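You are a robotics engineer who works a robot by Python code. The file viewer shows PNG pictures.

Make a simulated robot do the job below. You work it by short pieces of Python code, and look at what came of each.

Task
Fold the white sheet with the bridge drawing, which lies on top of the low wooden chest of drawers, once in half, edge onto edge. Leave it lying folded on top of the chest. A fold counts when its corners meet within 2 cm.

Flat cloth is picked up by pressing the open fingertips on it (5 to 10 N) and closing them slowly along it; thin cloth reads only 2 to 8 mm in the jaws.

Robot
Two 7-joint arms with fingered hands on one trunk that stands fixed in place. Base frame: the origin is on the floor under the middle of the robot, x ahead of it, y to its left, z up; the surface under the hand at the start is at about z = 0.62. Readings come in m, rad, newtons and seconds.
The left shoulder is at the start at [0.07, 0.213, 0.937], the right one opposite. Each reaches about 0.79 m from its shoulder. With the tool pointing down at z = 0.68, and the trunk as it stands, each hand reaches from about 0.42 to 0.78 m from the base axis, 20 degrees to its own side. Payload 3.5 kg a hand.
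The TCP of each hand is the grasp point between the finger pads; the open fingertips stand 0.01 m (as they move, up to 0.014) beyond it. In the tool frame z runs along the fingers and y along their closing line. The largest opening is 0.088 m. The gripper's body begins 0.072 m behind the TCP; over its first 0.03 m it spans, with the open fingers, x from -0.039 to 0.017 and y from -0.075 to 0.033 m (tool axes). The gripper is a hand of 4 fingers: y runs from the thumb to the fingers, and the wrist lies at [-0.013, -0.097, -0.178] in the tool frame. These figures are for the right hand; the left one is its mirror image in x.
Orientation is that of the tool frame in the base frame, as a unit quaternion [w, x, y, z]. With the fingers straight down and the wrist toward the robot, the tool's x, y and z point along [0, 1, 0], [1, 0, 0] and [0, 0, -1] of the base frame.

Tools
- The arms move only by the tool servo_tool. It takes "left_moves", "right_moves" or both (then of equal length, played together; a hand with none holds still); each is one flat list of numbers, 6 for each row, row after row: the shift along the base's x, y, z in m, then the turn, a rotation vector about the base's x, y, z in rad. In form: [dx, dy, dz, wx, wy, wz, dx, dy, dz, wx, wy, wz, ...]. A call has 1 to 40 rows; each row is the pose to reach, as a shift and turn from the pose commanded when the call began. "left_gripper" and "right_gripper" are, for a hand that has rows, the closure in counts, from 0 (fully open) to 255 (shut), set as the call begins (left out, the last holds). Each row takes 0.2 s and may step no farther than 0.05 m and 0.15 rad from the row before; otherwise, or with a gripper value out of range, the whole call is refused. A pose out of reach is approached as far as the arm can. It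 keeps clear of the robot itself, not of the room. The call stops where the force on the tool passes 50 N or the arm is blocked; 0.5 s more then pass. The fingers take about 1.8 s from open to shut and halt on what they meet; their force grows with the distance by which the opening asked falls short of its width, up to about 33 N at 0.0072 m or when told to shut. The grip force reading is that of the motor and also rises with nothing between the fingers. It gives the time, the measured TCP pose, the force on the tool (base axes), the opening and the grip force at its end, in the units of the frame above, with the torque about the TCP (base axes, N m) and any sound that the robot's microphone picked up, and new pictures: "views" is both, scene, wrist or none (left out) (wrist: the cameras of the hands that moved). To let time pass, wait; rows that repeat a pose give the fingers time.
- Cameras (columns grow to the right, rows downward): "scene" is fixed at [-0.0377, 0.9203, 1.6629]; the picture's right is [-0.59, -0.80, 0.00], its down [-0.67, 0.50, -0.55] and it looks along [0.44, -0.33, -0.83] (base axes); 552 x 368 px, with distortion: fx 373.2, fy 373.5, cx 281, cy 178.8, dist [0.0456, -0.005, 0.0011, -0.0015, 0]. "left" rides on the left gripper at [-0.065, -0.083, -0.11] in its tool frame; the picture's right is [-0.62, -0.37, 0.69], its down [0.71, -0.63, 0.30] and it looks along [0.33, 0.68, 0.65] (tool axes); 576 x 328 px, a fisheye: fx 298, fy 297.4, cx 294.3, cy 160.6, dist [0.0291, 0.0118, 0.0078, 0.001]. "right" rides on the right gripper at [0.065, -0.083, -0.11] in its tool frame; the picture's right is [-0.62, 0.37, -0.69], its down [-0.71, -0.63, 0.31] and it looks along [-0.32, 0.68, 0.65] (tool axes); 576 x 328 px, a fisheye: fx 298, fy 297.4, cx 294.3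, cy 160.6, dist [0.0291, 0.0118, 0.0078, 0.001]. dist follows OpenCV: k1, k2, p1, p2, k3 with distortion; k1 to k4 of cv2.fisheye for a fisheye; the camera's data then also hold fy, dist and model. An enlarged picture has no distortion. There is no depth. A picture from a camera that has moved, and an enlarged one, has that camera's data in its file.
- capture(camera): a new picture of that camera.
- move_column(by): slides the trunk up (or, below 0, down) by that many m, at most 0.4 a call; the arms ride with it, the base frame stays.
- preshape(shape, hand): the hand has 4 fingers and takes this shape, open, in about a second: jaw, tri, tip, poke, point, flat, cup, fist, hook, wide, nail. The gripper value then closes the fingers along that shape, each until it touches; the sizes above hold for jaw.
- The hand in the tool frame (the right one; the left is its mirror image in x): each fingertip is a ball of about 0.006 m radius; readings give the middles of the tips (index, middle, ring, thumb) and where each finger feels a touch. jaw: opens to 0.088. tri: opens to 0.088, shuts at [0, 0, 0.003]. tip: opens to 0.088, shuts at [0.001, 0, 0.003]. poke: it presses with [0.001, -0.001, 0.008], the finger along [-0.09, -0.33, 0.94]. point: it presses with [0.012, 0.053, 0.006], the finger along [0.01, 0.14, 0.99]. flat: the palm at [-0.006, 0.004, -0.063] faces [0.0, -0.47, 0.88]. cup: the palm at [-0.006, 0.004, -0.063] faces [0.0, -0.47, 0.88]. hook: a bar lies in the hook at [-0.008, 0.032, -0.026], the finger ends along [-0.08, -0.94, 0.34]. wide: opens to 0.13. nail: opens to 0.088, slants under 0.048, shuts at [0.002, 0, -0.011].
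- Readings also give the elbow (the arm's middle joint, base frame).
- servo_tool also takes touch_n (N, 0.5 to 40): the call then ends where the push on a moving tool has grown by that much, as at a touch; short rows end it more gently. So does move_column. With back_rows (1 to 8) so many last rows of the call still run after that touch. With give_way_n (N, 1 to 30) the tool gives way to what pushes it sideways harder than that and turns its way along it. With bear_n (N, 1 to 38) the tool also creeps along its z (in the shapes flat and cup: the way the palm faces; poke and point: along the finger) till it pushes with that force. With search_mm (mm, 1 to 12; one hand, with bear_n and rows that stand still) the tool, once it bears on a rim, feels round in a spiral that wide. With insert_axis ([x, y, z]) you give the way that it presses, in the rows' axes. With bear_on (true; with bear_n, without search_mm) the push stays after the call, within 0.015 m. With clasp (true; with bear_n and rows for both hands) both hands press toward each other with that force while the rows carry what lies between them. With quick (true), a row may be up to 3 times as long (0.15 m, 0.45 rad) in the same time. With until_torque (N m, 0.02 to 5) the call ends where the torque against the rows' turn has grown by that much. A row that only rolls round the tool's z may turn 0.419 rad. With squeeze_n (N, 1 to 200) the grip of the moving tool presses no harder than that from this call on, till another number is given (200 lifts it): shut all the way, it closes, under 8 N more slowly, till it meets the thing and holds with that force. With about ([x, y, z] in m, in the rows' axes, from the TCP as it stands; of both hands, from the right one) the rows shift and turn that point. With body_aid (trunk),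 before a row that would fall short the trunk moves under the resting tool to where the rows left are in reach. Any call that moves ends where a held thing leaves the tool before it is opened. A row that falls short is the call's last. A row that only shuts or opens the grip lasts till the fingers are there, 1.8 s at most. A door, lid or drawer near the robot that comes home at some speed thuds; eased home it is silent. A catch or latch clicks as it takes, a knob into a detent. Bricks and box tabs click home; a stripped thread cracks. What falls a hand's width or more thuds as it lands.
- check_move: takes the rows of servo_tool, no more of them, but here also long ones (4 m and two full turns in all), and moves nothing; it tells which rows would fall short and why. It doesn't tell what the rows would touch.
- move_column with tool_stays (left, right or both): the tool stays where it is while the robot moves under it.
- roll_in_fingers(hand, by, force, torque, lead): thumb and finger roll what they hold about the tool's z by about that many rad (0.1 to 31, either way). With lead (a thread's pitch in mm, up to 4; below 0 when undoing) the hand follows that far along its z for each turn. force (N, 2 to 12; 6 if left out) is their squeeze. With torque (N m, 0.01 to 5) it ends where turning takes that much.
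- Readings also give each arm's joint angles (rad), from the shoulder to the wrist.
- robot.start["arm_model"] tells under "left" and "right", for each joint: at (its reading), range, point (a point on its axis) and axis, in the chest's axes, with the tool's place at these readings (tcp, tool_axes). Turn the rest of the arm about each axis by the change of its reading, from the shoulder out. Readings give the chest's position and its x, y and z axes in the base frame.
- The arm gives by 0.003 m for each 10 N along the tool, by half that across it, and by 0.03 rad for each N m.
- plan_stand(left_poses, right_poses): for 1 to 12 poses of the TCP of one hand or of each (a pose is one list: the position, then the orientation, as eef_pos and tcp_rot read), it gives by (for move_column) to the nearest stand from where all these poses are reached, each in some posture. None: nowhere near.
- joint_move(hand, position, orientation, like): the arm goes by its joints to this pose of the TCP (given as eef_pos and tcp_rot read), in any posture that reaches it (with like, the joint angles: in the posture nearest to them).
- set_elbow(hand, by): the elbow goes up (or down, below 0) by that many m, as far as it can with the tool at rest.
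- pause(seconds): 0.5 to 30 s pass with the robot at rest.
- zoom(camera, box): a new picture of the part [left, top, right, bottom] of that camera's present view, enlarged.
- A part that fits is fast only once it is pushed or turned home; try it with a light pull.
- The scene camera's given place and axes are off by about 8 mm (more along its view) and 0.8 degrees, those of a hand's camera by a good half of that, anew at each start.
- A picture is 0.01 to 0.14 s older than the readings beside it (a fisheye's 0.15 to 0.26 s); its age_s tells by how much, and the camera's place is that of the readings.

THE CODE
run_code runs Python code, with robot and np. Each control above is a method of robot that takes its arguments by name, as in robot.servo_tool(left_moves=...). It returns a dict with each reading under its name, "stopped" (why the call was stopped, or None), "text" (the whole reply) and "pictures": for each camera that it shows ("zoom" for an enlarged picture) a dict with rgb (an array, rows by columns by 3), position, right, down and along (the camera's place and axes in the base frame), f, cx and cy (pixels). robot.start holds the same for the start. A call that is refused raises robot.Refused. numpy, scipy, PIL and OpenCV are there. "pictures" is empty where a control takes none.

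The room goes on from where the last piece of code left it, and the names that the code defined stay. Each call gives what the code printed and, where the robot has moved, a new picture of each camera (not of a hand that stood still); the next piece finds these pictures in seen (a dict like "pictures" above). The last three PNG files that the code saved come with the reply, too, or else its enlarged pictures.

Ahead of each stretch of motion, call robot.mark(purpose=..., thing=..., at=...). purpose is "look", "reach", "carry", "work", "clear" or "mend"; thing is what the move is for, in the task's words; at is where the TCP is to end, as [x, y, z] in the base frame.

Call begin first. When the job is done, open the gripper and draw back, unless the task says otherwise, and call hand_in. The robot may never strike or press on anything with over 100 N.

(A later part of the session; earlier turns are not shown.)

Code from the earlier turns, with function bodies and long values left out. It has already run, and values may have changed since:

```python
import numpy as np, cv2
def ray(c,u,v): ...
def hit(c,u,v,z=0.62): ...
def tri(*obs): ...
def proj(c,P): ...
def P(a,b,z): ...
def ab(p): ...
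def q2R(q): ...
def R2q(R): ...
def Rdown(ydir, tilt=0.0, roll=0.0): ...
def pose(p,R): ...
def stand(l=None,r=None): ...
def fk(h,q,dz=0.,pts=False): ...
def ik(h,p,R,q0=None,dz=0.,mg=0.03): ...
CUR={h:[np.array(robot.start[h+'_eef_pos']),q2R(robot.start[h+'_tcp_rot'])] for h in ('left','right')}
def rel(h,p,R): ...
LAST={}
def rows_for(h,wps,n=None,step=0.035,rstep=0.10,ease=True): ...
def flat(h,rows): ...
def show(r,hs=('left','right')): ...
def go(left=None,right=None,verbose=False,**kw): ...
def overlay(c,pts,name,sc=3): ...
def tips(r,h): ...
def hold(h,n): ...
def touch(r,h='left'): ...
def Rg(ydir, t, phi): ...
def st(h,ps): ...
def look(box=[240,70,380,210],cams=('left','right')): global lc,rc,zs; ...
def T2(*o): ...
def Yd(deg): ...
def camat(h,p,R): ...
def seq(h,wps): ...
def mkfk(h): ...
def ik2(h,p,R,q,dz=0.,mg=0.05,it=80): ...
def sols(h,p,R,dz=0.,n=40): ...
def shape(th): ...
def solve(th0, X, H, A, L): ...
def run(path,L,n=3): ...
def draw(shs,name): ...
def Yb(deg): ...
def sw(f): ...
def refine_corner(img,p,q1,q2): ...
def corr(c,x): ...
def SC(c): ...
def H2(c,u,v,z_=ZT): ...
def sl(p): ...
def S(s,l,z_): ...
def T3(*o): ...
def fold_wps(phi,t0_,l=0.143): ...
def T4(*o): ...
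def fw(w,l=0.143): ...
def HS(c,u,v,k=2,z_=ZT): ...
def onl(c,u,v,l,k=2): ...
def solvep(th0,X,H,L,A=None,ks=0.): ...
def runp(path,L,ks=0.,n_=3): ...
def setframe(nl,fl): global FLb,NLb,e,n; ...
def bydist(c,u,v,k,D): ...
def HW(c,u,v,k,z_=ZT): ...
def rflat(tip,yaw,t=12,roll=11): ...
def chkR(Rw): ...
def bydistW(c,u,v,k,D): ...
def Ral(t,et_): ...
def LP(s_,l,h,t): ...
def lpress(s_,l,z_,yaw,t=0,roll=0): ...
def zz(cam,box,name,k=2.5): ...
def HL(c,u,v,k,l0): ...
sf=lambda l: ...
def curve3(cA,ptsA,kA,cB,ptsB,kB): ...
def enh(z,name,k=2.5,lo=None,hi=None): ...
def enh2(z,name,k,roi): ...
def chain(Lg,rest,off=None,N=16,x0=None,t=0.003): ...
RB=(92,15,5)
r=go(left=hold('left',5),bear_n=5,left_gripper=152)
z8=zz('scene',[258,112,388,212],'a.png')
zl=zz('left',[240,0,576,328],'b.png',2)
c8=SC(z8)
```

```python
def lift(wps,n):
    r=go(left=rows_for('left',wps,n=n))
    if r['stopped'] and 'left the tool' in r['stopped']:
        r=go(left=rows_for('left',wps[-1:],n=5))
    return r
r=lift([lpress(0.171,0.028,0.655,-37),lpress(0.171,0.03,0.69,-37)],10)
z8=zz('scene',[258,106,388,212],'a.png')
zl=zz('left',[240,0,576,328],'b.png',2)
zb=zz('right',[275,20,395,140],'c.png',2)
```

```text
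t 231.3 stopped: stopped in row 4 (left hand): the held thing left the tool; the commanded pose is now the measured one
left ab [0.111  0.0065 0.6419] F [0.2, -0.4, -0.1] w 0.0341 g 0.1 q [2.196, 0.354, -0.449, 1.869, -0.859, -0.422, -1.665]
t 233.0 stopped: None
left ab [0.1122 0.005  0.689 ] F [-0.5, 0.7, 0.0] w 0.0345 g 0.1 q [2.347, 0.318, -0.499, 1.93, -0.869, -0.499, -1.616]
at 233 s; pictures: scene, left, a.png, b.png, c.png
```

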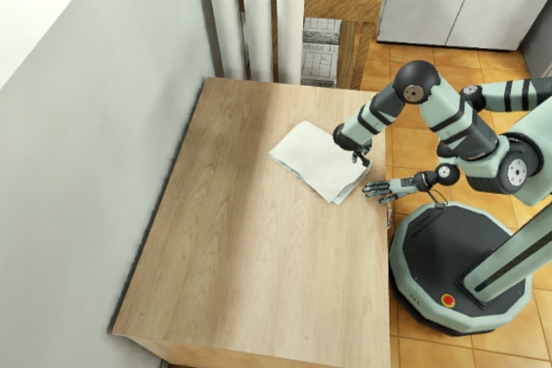

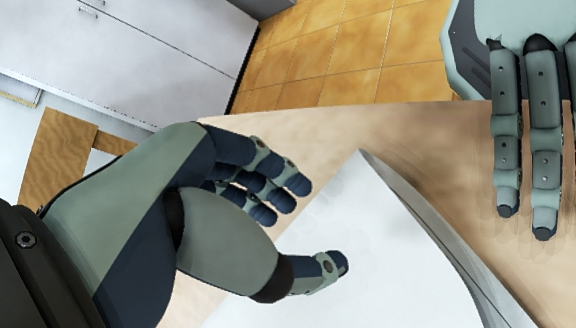

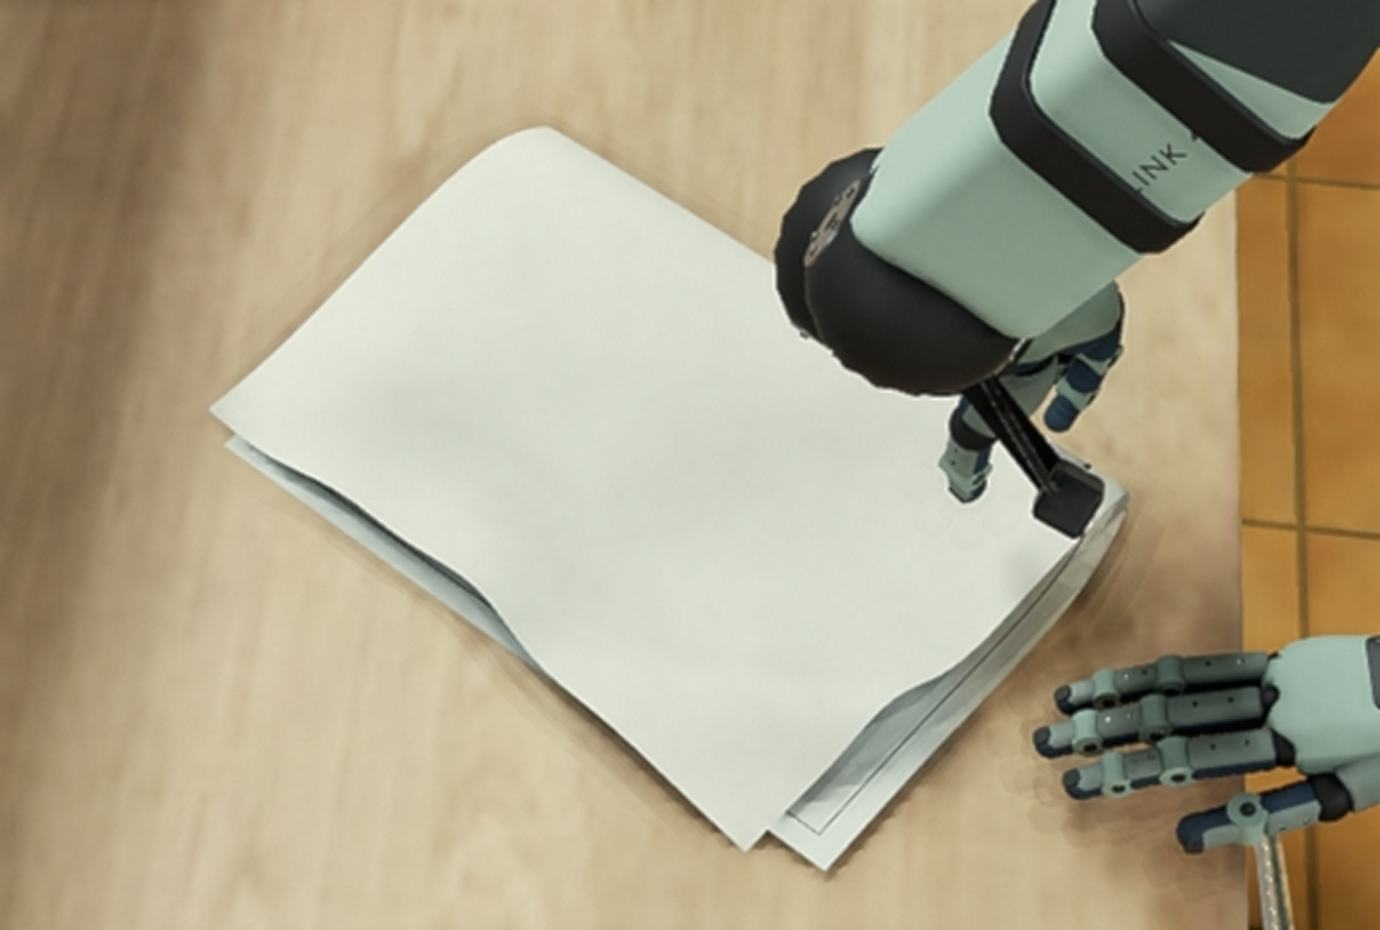

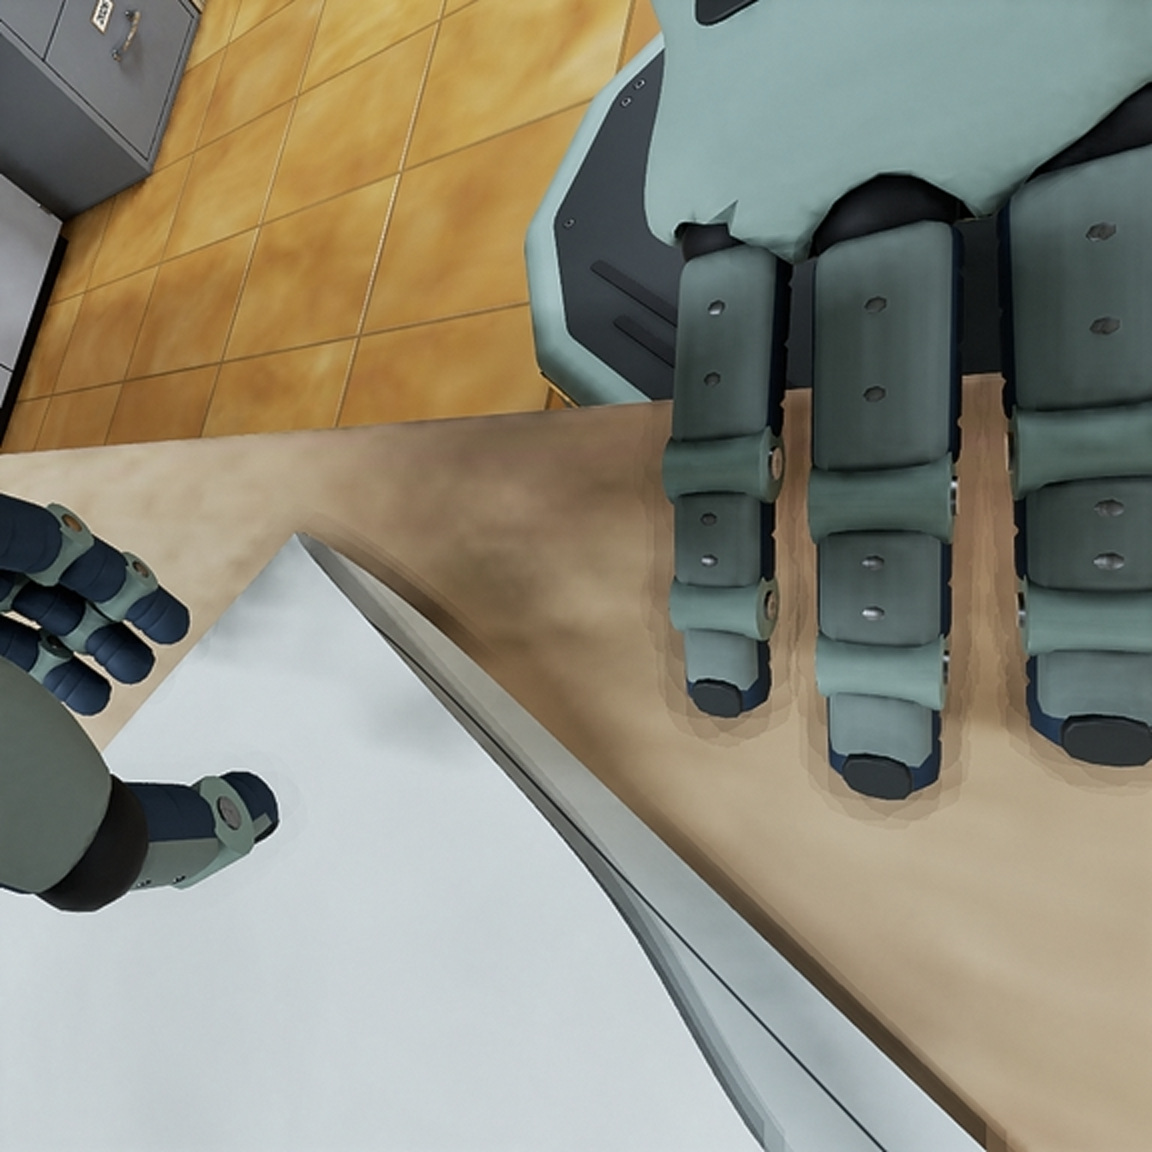

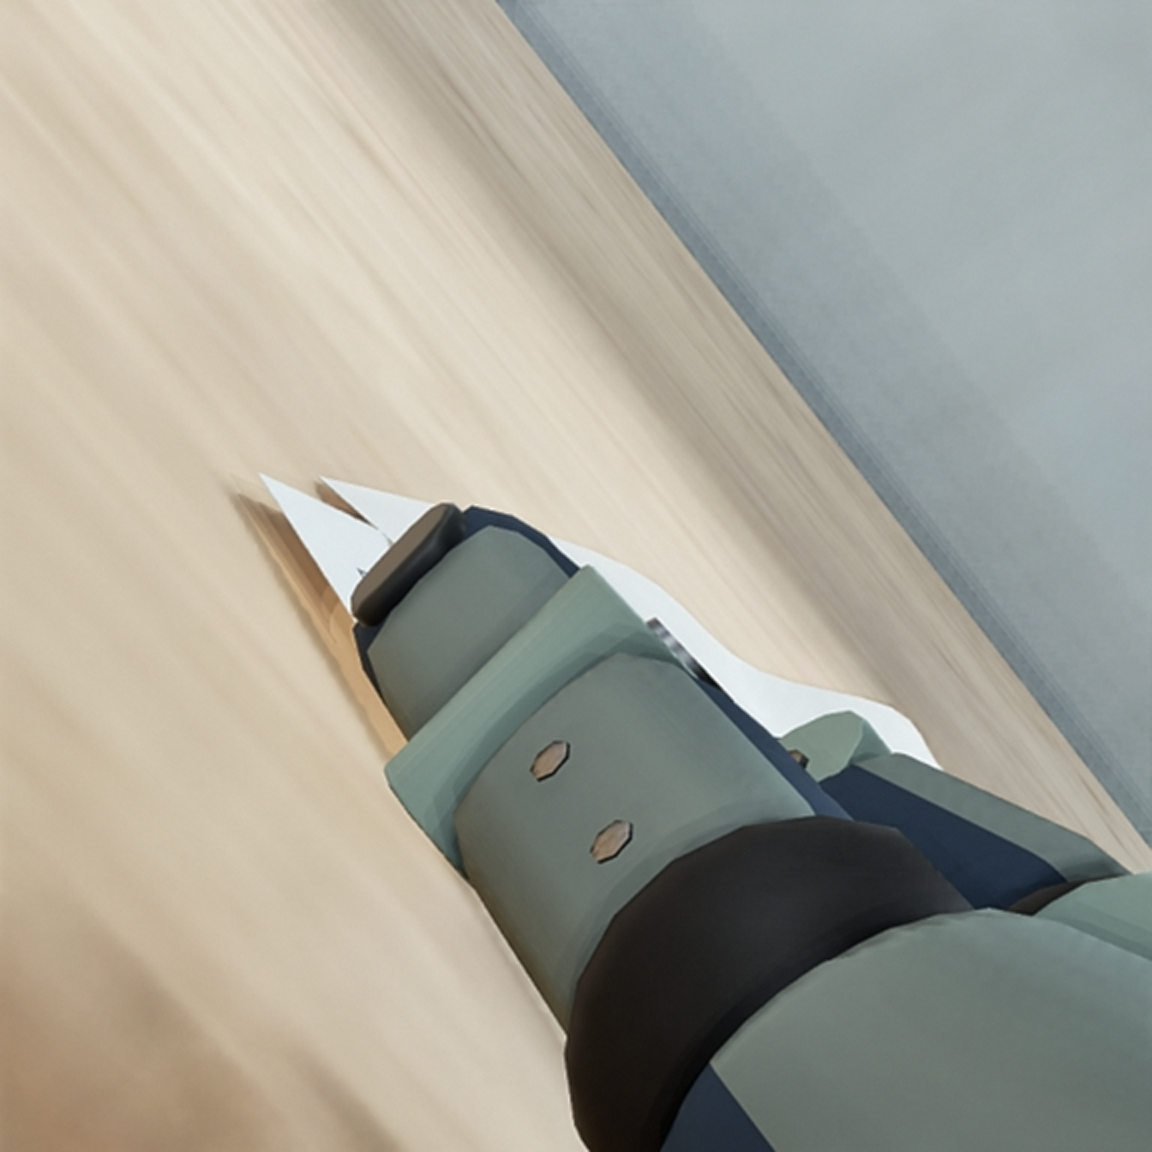

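```python
c8=SC(z8)
A,_=T4((c8,826,870,2.5),(zb,259,473,2));B,eb=T4((c8,746,851,2.5),(zb,319,476,2));print(A,B,eb,B-A,np.linalg.norm(B-A))
print('far',HS(c8,224,444,2.5,0.62),HS(c8,209,409,2.5,0.623))
for nm,sets in (('plain',{}),('valley14',{14:-30}),('hump13',{13:45}),('row7',{7:30}),('hump+val12',{13:45,12:-25}),('val12',{12:-25}),('row9',{9:60}),('row9+row7',{9:60,7:30}),('row9+hump+val',{9:60,13:45,12:-25})):
    rest=np.zeros(15);rest[7]=np.radians(60)
    for k_,v_ in sets.items(): rest[k_-1]=np.radians(v_)
    f,th,x,z=chain(0.06,rest)
    print(nm,'off',round(x[-1],4),'h',round(z.max(),3),'zc',round(z[8],3),'zend',round(z[-1],3),'ang5..14',np.round(np.degrees(th[5:15])))
```

```text
[ 0.0129 -0.017   0.6235] [0.0017 0.0104 0.6208] [0.0018, 0.0018] [-0.0112  0.0275 -0.0027] 0.029764542079420243
far [0.0134 0.2782 0.62  ] [0.0208 0.2929 0.623 ]
plain off 0.0044 h 0.029 zc 0.013 zend 0.003 ang5..14 [ -1.   4.  30. 113.  34.  16.   4.  -4.  -8.  -7.]
valley14 off 0.0095 h 0.034 zc 0.012 zend 0.003 ang5..14 [ -1.   4.  27. 108.  34.  19.   8.   3.   2. -24.]
hump13 off 0.0082 h 0.032 zc 0.012 zend 0.002 ang5..14 [ -1.   3.  26. 112.  34.  14.   0.  -9.  31. -14.]
row7 off -0.0111 h 0.029 zc 0.024 zend 0.003 ang5..14 [ -1.   5.  62. 102.  23.   8.  -1.  -7.  -7.  -3.]
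hump+val12 off 0.0051 h 0.028 zc 0.014 zend 0.002 ang5..14 [ -1.   4.  31. 115.  35.  15.   2. -32.  33. -12.]
val12 off 0.0043 h 0.028 zc 0.015 zend 0.003 ang5..14 [ -1.   5.  32. 114.  35.  18.   7. -25.  -3.  -1.]
row9 off 0.0274 h 0.026 zc -0.0 zend 0.003 ang5..14 [-1. -1.  5. 90. 89. 13.  2. -5. -7. -4.]
row9+row7 off 0.012 h 0.037 zc 0.015 zend 0.003 ang5..14 [-1. -0. 38. 87. 76.  3. -5. -9. -8. -3.]
row9+hump+val off 0.0286 h 0.026 zc 0.0 zend 0.003 ang5..14 [ -1.  -1.   5.  93.  90.  12.  -0. -34.  33. -11.]
at 233 s; pictures: none, as the robot has not moved
```

```python
print([HS(zl,*p,2,0.622) for p in [(985,1150),(800,963),(620,795)]])
print('flap edge',[HS(zl,*p,2,z_) for p,z_ in [((297,533),0.654),((470,735),0.644),((600,885),0.638),((650,965),0.645)]])
TH=np.array([0,-0.028,0.003])
def lth(s_,l,z_,yaw,t):
    R=Rdown(Yd(yaw),t,0);return (S(s_,l,z_)-R.apply(TH),R)
Lw=[lth(0.111,0.033,0.67,-35,25),lth(0.111,0.033,0.625,-35,25),lth(0.183,0.028,0.625,-35,25),lth(0.185,0.028,0.625,-35,0)]
for ya in (96,100,106):
    RC_=(ya,14,4)
    Rw=[rflat(S(0.068,-0.025,0.634),*RC_),rflat(S(0.055,-0.003,0.631),*RC_),rflat(S(0.055,-0.003,0.621),*RC_),rflat(S(0.055,-0.003,0.622),*RC_)]
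    print(ya,robot.check_move(left_moves=seq('left',Lw),right_moves=seq('right',Rw))['text'].split('\nleft finger')[0][:400])
```

```text
[array([ 0.0531, -0.0127,  0.622 ]), array([ 0.0796, -0.0143,  0.622 ]), array([ 0.1148, -0.0143,  0.622 ])]
flap edge [array([ 0.2008, -0.0105,  0.654 ]), array([ 0.1363, -0.0044,  0.644 ]), array([ 0.103 , -0.0014,  0.638 ]), array([0.0896, 0.0004, 0.645 ])]
96 right hand would fall short: row 2, 3, 4 (row 2: the arm would meet the robot's body; short by 0.024 m and 0.0 rad; no clear posture reaches the last pose from here; it does with the tool turned by [0.157, 0.192, 0.07] rad about the base axes; with body_aid the robot looks for a place from which the rows are in reach)
100 every row is in reach
106 every row is in reach
at 233 s; pictures: scene
```

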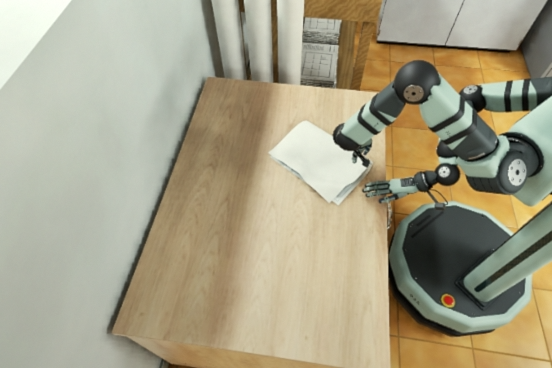

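```python
RC_=(101,14,4)
Rw=[rflat(S(0.085,-0.04,0.638),97,14,4),rflat(S(0.067,-0.024,0.636),*RC_),rflat(S(0.056,-0.007,0.6325),*RC_)]
Lw=[lth(0.125,0.033,0.682,-36,12),lth(0.113,0.033,0.668,-35,25)]
robot.mark(purpose='mend',thing='hold the lower half and reach for the flap behind the fold',at=[float(x) for x in lth(0.113,0.033,0.627,-35,25)[0]])
r=go(left=rows_for('left',Lw,n=7),right=rows_for('right',Rw,n=7),left_gripper=130)
r=go(right=rows_for('right',[rflat(S(0.055,-0.006,0.619),*RC_)],n=3,ease=False),touch_n=4)
print([sl(t) for t in tips(r,'left')],[sl(t) for t in tips(r,'right')])
z8=zz('scene',[258,106,388,212],'a.png')
zl=zz('left',[240,0,576,328],'b.png',2)
```

```text
t 234.9 stopped: None
left ab [0.0854 0.0245 0.683 ] F [-0.7, 0.0, 0.5] w 0.0414 g 0.1 q [2.18, 0.813, -0.377, 1.637, -1.126, -0.771, -1.576]
right ab [-0.0032 -0.044   0.6018] F [-0.4, 0.4, 0.4] w 0.0804 g 0.1 q [1.162, -0.367, 1.325, 1.47, 0.468, 0.859, -1.285]
t 236.1 stopped: None
right ab [-0.0014 -0.0421  0.586 ] F [-0.7, -0.3, 2.7] w 0.0804 g 0.1 q [1.161, -0.37, 1.253, 1.44, 0.379, 0.834, -1.3]
[array([0.1642, 0.0244, 0.6917]), array([0.166 , 0.0379, 0.6921]), array([0.1642, 0.0521, 0.6951]), array([0.1149, 0.0297, 0.6678])] [array([ 0.0465, -0.0279,  0.6278]), array([ 0.0531, -0.0069,  0.6267]), array([0.0713, 0.0002, 0.626 ]), array([ 0.0572, -0.0705,  0.6393])]
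at 236 s; pictures: scene, right, left, a.png, b.png
```

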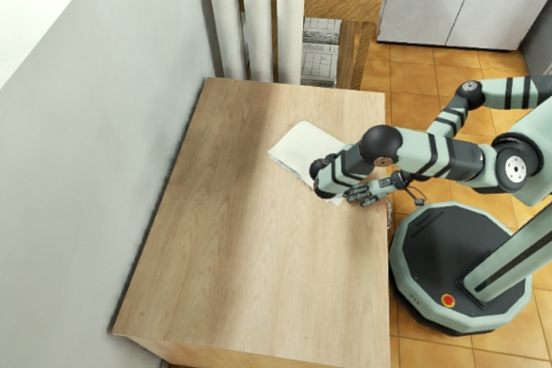

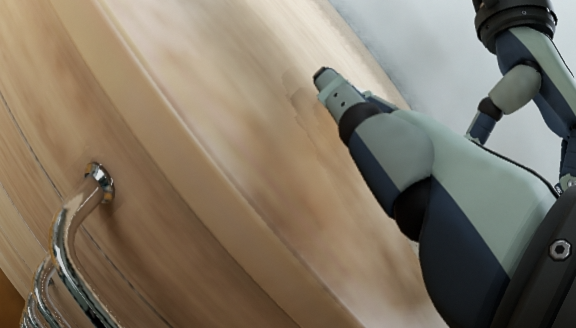

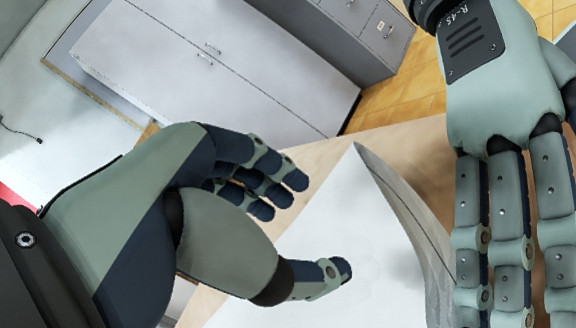

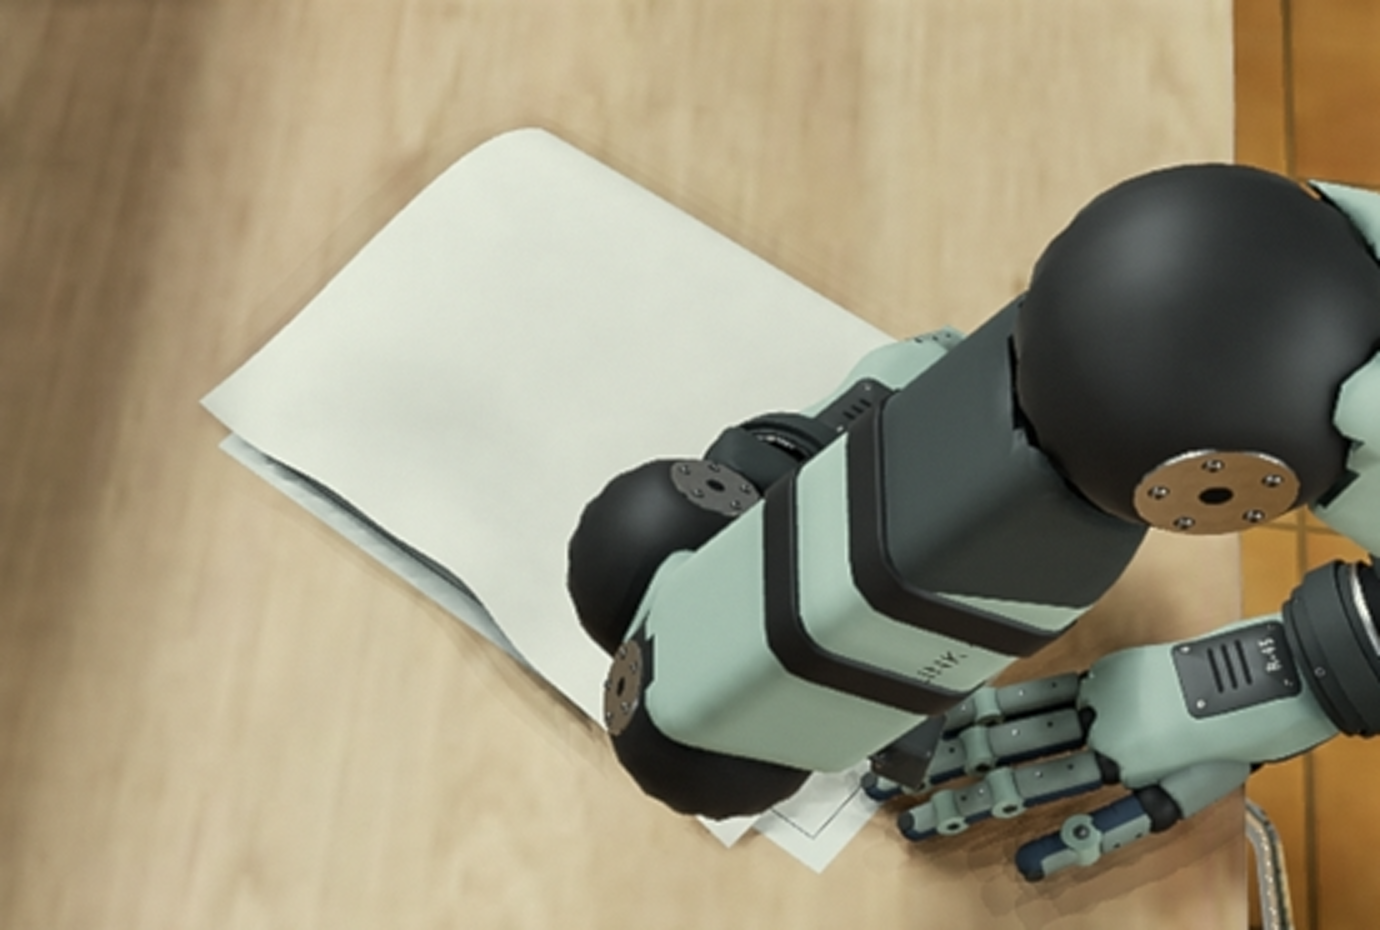

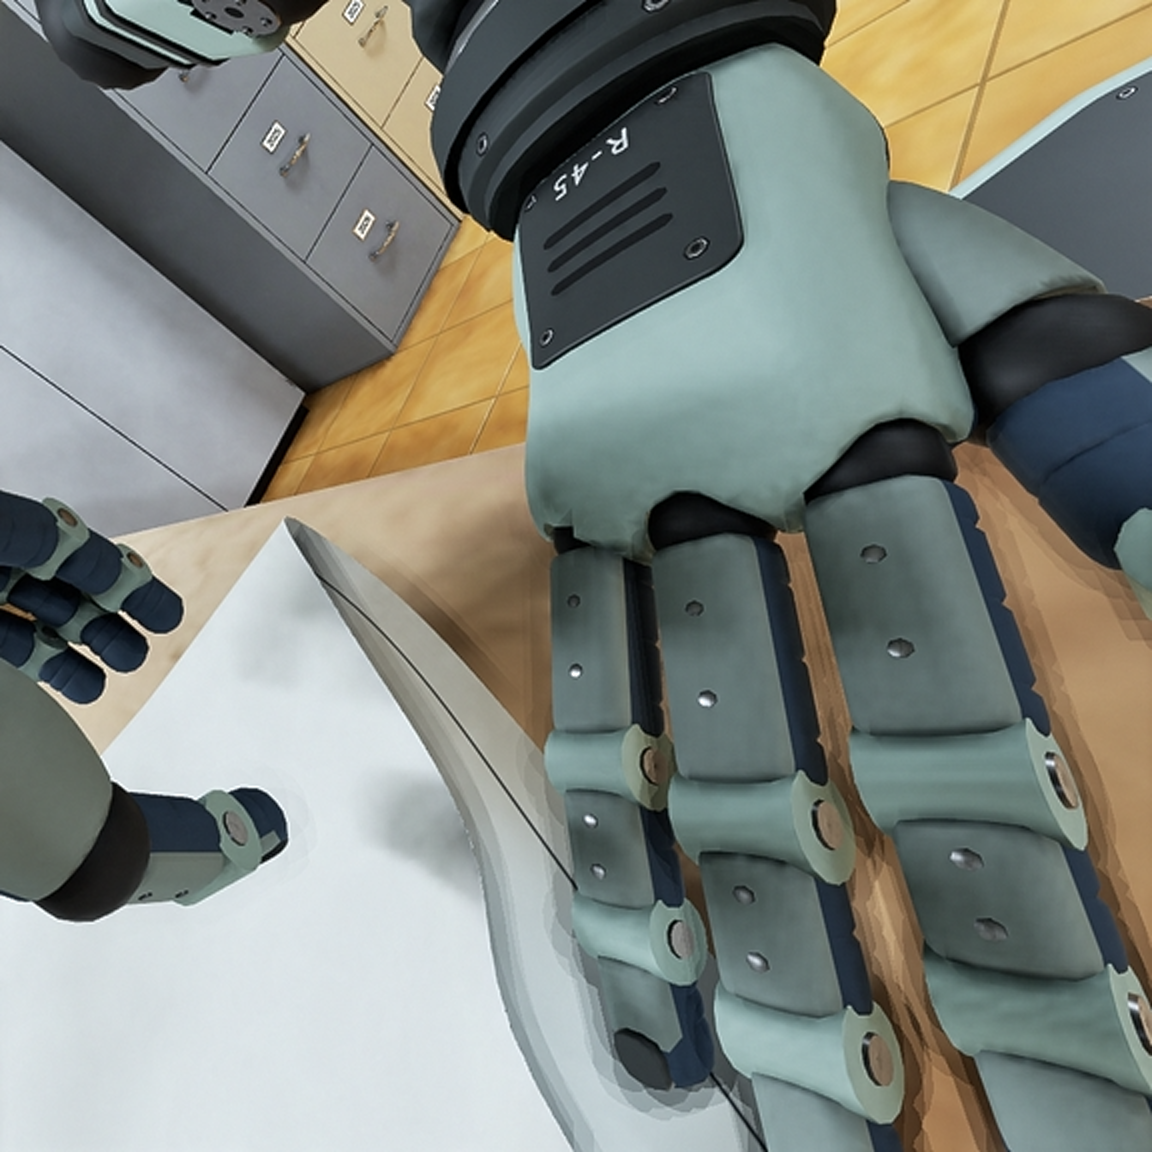

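```python
robot.mark(purpose='mend',thing='slide the flap toward the fold to roll the loop on',at=[float(x) for x in lth(0.184,0.028,0.627,-34,25)[0]])
r=go(left=rows_for('left',[lth(0.112,0.033,0.64,-35,25),lth(0.116,0.033,0.621,-35,25)],n=6,ease=False),touch_n=2.5)
th=sl(tips(r,'left')[3]);print(th)
zt=th[2]
rows=rows_for('left',[lth(0.150,0.031,zt,-34.5,25)],n=5)
try:
    r=go(left=rows,bear_n=2.5,insert_axis=[0,0,-1])
except robot.Refused as ex:
    print(ex);r=go(left=rows,bear_n=2.5)
print([sl(t) for t in tips(r,'left')],r['right_ft_force'])
z8=zz('scene',[258,106,388,212],'a.png')
zl=zz('left',[240,0,576,328],'b.png',2)
```

```text
t 238.8 stopped: stopped in row 6 (left hand): the force on the tool changed by as much as was asked; the commanded pose now lies on the row's line, as far along as the tool got
left ab [0.0865 0.026  0.6428] F [-0.9, -0.7, 1.4] w 0.0424 g 0.1 q [2.011, 0.84, -0.269, 1.553, -1.115, -0.747, -1.613]
[0.1148 0.0317 0.6276]
t 240.5 stopped: None
left ab [0.1149 0.0048 0.642 ] F [-0.5, 0.5, -0.2] w 0.0427 g 0.0 q [2.019, 0.759, -0.26, 1.651, -1.08, -0.639, -1.644]
[array([0.1997, 0.0248, 0.6506]), array([0.2013, 0.0384, 0.651 ]), array([0.1994, 0.0526, 0.654 ]), array([0.1506, 0.0305, 0.6295])] [-1.3, 0.5, -0.1]
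at 241 s; pictures: scene, left, a.png, b.png
```

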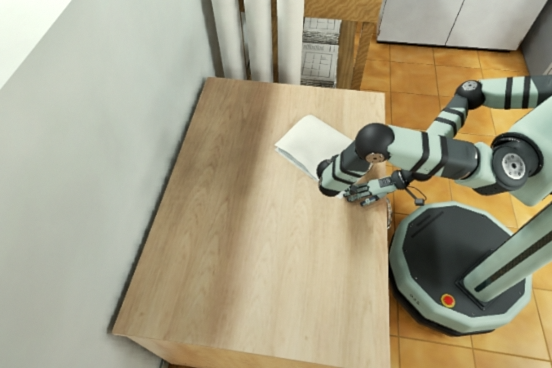

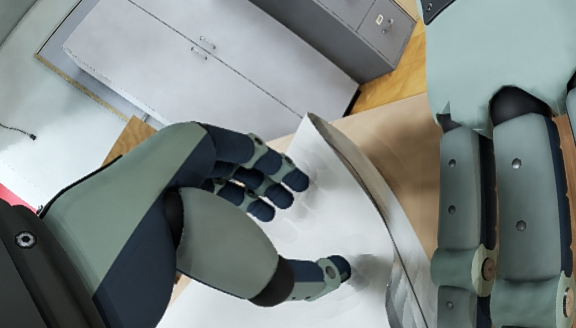

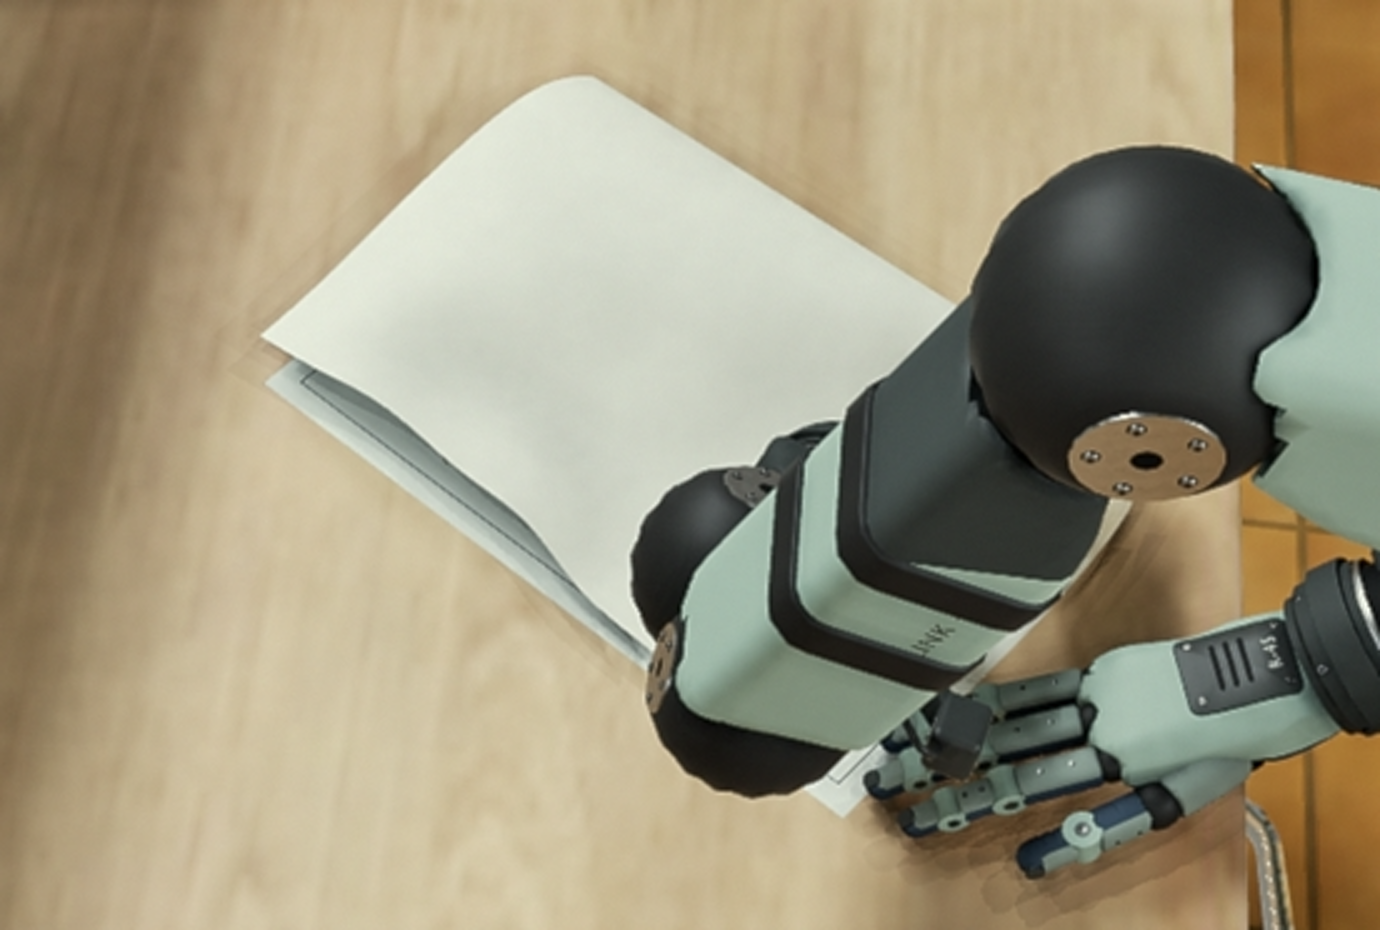

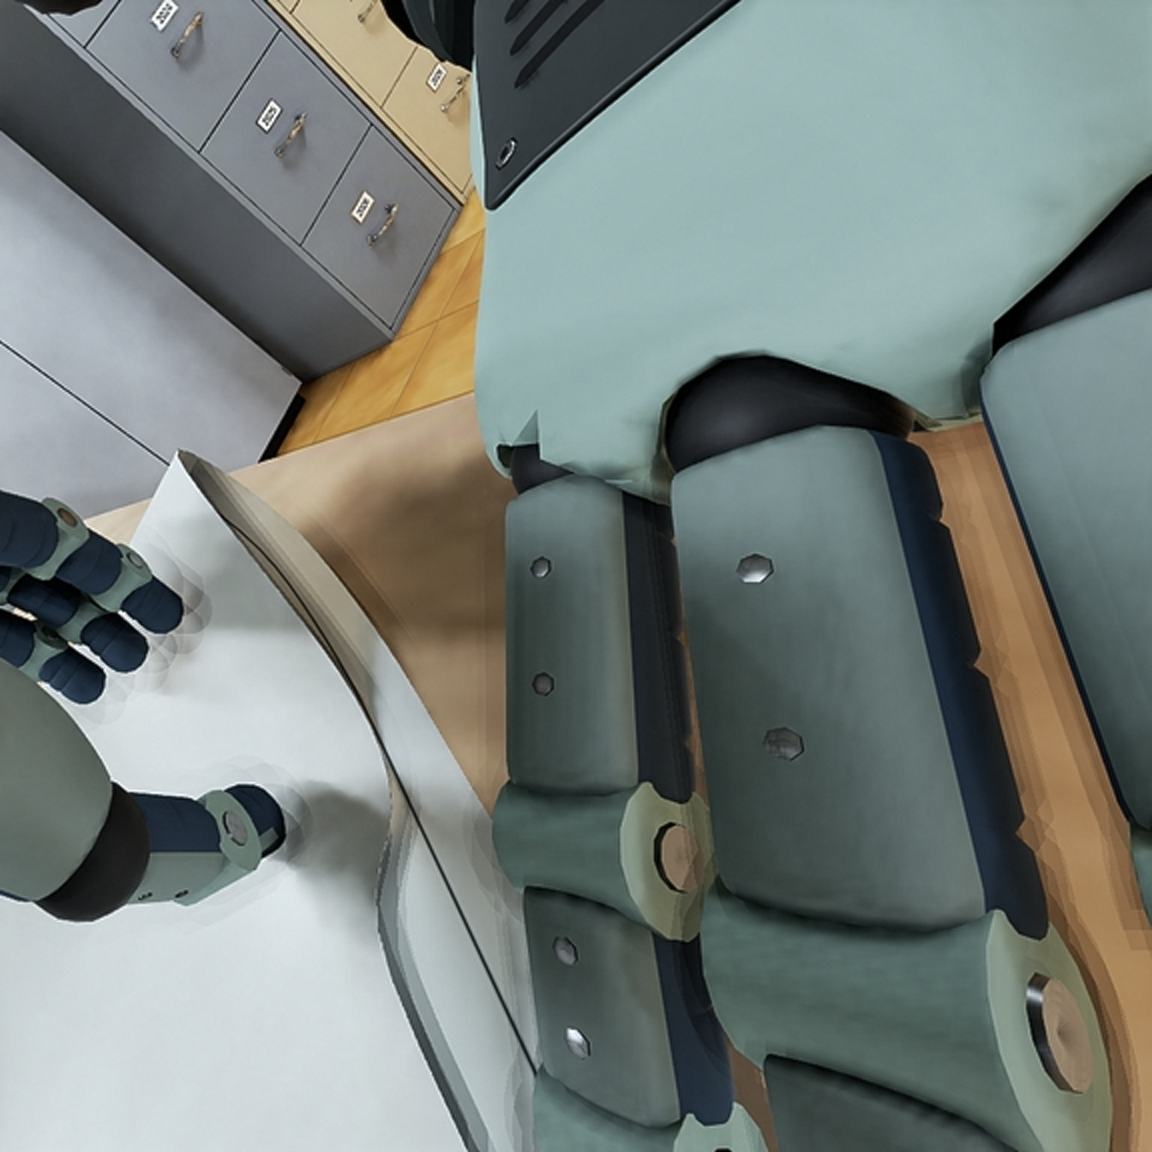

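```python
c8=SC(z8)
print('lower near',HS(c8,843,817,2.5,0.621),'far',HS(c8,264,384,2.5,0.62),'flap far',HS(c8,260,335,2.5,0.635))
print('edge',[HS(zl,*p,2,0.622) for p in [(495,815),(440,720),(400,660)]],'crease',[HS(zl,180,450,2,z_) for z_ in (0.64,0.645,0.65)])
robot.mark(purpose='mend',thing='hold the lower half of the sheet',at=[float(x) for x in CUR['right'][0]])
r=go(right=hold('right',3),bear_n=8,bear_on=True)
print([sl(t) for t in tips(r,'right')]);touch(r,'right')
z8=zz('scene',[300,150,390,212],'a.png')
zl=zz('left',[240,0,576,328],'b.png',2)
```

```text
lower near [ 0.0349 -0.009   0.621 ] far [0.0464 0.2863 0.62  ] flap far [0.0553 0.2961 0.635 ]
edge [array([ 0.118 , -0.0086,  0.622 ]), array([ 0.1376, -0.0097,  0.622 ]), array([ 0.1551, -0.0098,  0.622 ])] crease [array([0.3163, 0.0111, 0.64  ]), array([0.2965, 0.0077, 0.645 ]), array([0.2767, 0.0044, 0.65  ])]
t 241.9 stopped: None
right ab [-0.0013 -0.0434  0.5817] F [-0.4, -2.7, 5.7] w 0.0804 g 0.0 q [1.168, -0.37, 1.22, 1.445, 0.33, 0.841, -1.306]
[array([ 0.0479, -0.0292,  0.6247]), array([ 0.0542, -0.0081,  0.6231]), array([ 0.0733, -0.0001,  0.6251]), array([ 0.0586, -0.072 ,  0.6355])]
['right_fingertips: [[0.0107, 0.0808, -0.0207], [-0.0087, 0.0908, -0.0173], [-0.0277, 0.0842, -0.0225], [0.0339, 0.0471, -0.0403]]', 'right_touch: [-, [-0.009, 0.0899, -0.0141], -, -]']
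at 242 s; pictures: scene, right, a.png, b.png
```

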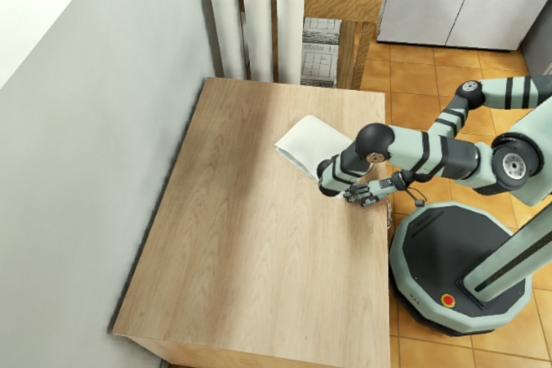

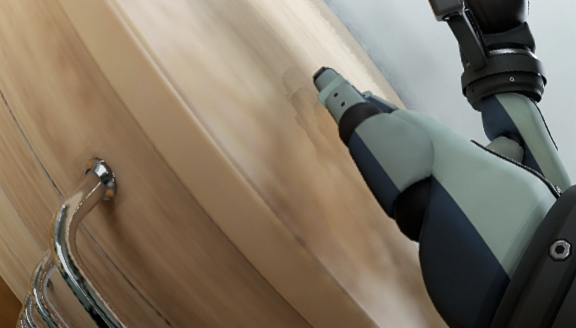

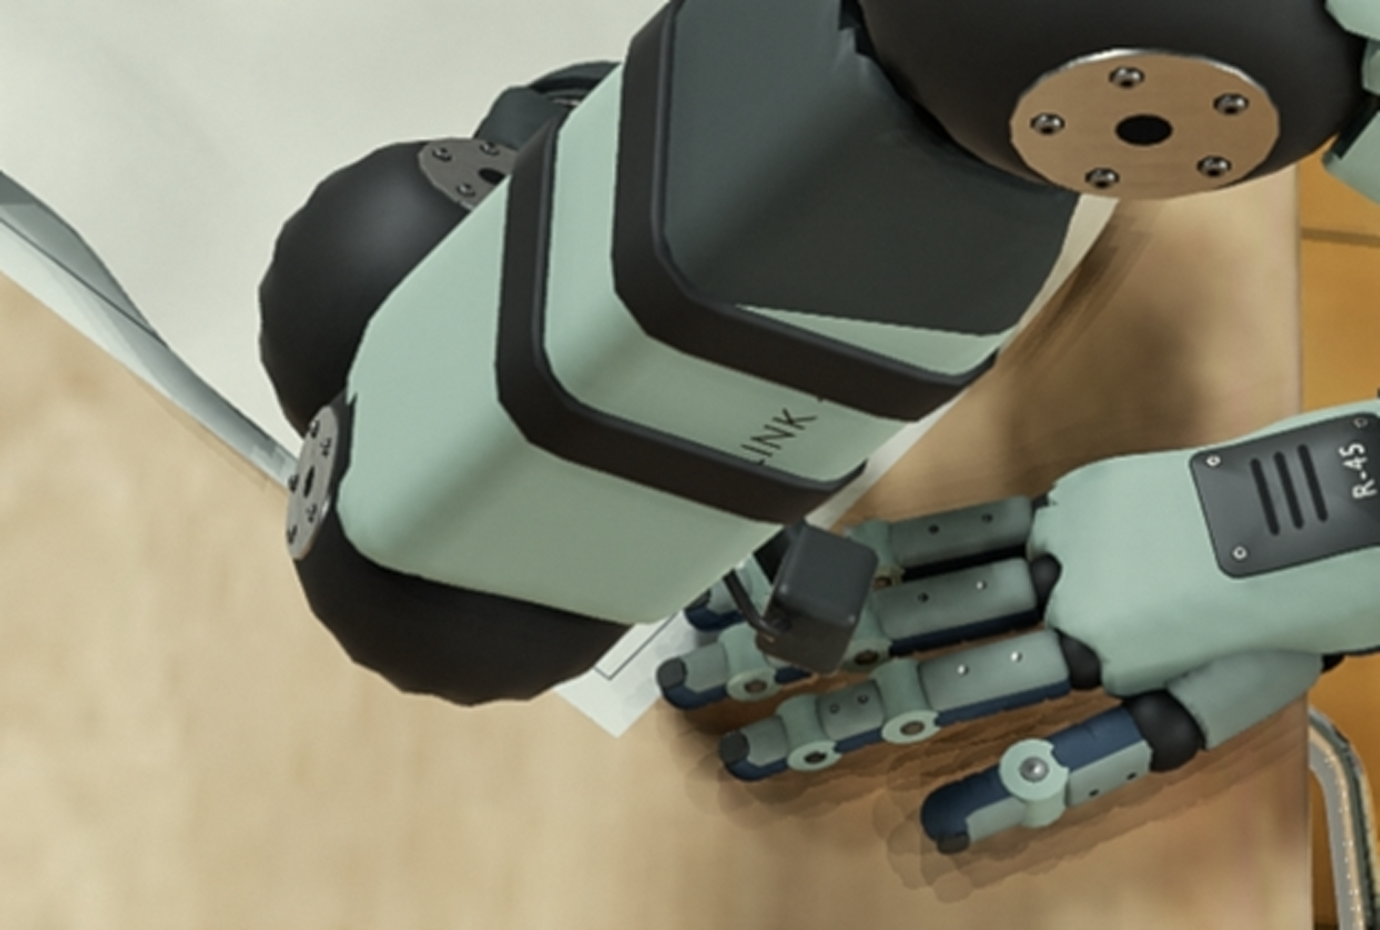

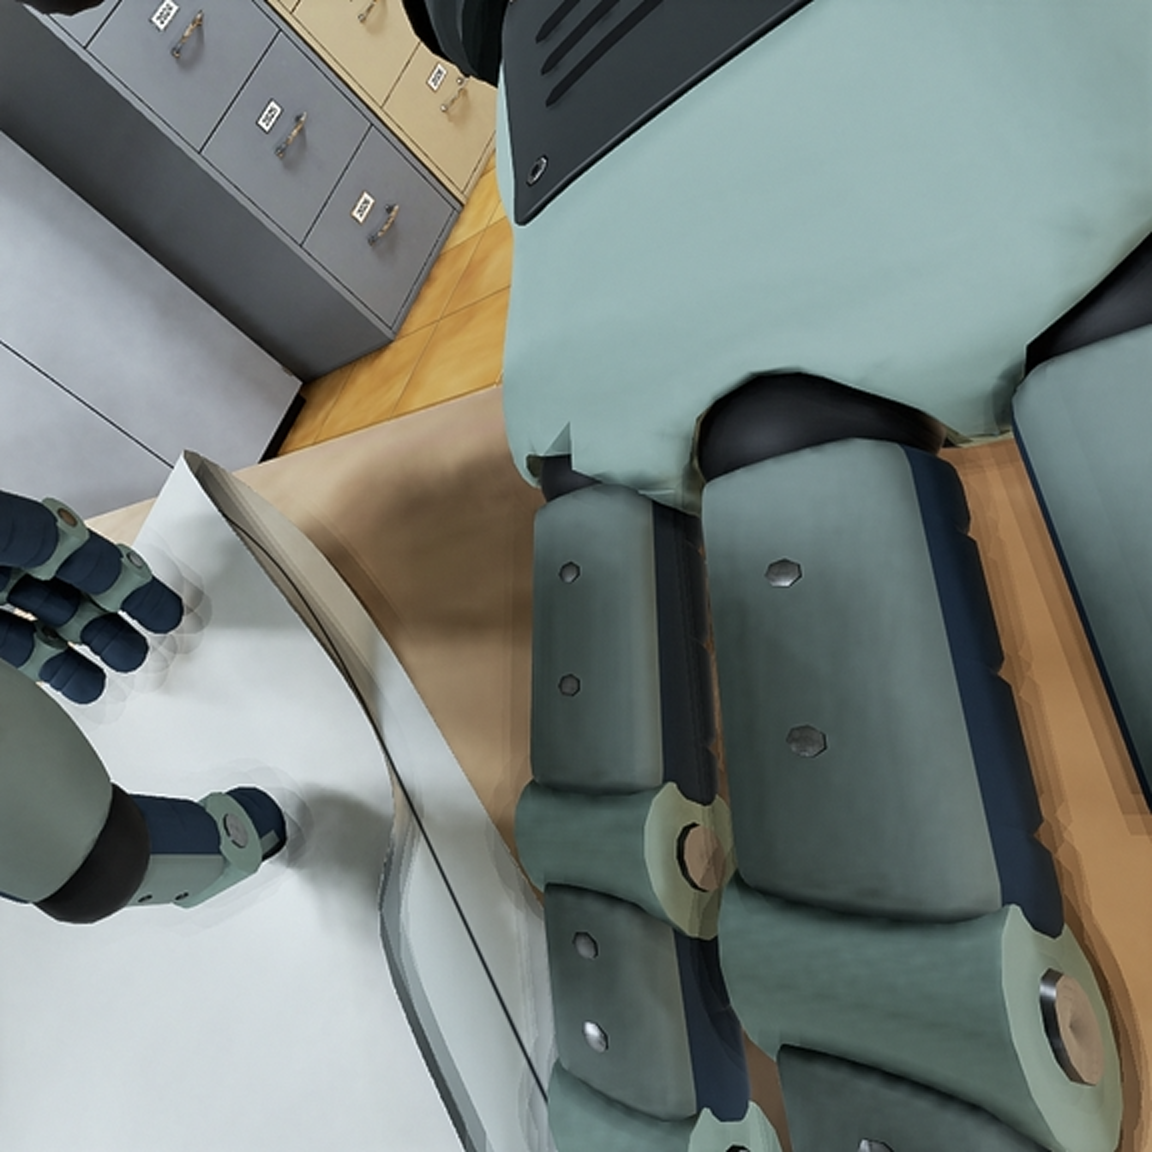

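```python
CUR['right'][0]=np.array(LAST['right_eef_pos'])
r=go(right=rows_for('right',[rflat(S(0.054,-0.007,0.630),*RC_),rflat(S(0.056,0.003,0.630),*RC_)],n=3,ease=False))
r=go(right=rows_for('right',[rflat(S(0.056,0.0035,0.618),*RC_)],n=3,ease=False),touch_n=3)
r=go(right=hold('right',3),bear_n=7,bear_on=True)
print([sl(t) for t in tips(r,'right')]);touch(r,'right')
z8=zz('scene',[258,100,398,212],'a.png')
zl=zz('left',[240,0,576,328],'b.png',2)
```

```text
t 243.9 stopped: None
right ab [ 0.0075 -0.0351  0.5915] F [-0.1, -0.4, -0.1] w 0.0804 g 0.0 q [1.173, -0.367, 1.314, 1.41, 0.468, 0.789, -1.278]
t 245.0 stopped: stopped in row 3 (right hand): the force on the tool changed by as much as was asked; the commanded pose now lies on the row's line, as far along as the tool got
right ab [ 0.0087 -0.0348  0.5897] F [0.7, 0.1, 2.1] w 0.0804 g 0.1 q [1.175, -0.367, 1.302, 1.407, 0.454, 0.787, -1.278]
t 246.3 stopped: None
right ab [ 0.0077 -0.0355  0.5841] F [-0.3, 0.1, 2.4] w 0.0804 g 0.0 q [1.171, -0.368, 1.288, 1.405, 0.438, 0.785, -1.279]
[array([ 0.0502, -0.0158,  0.6238]), array([0.0562, 0.006 , 0.6247]), array([0.0758, 0.0131, 0.6237]), array([ 0.0604, -0.0581,  0.6366])]
['right_fingertips: [[0.0107, 0.0808, -0.0207], [-0.0087, 0.0924, -0.0203], [-0.0277, 0.0841, -0.0227], [0.0339, 0.0471, -0.0403]]']
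at 248 s; pictures: scene, right, a.png, b.png
```

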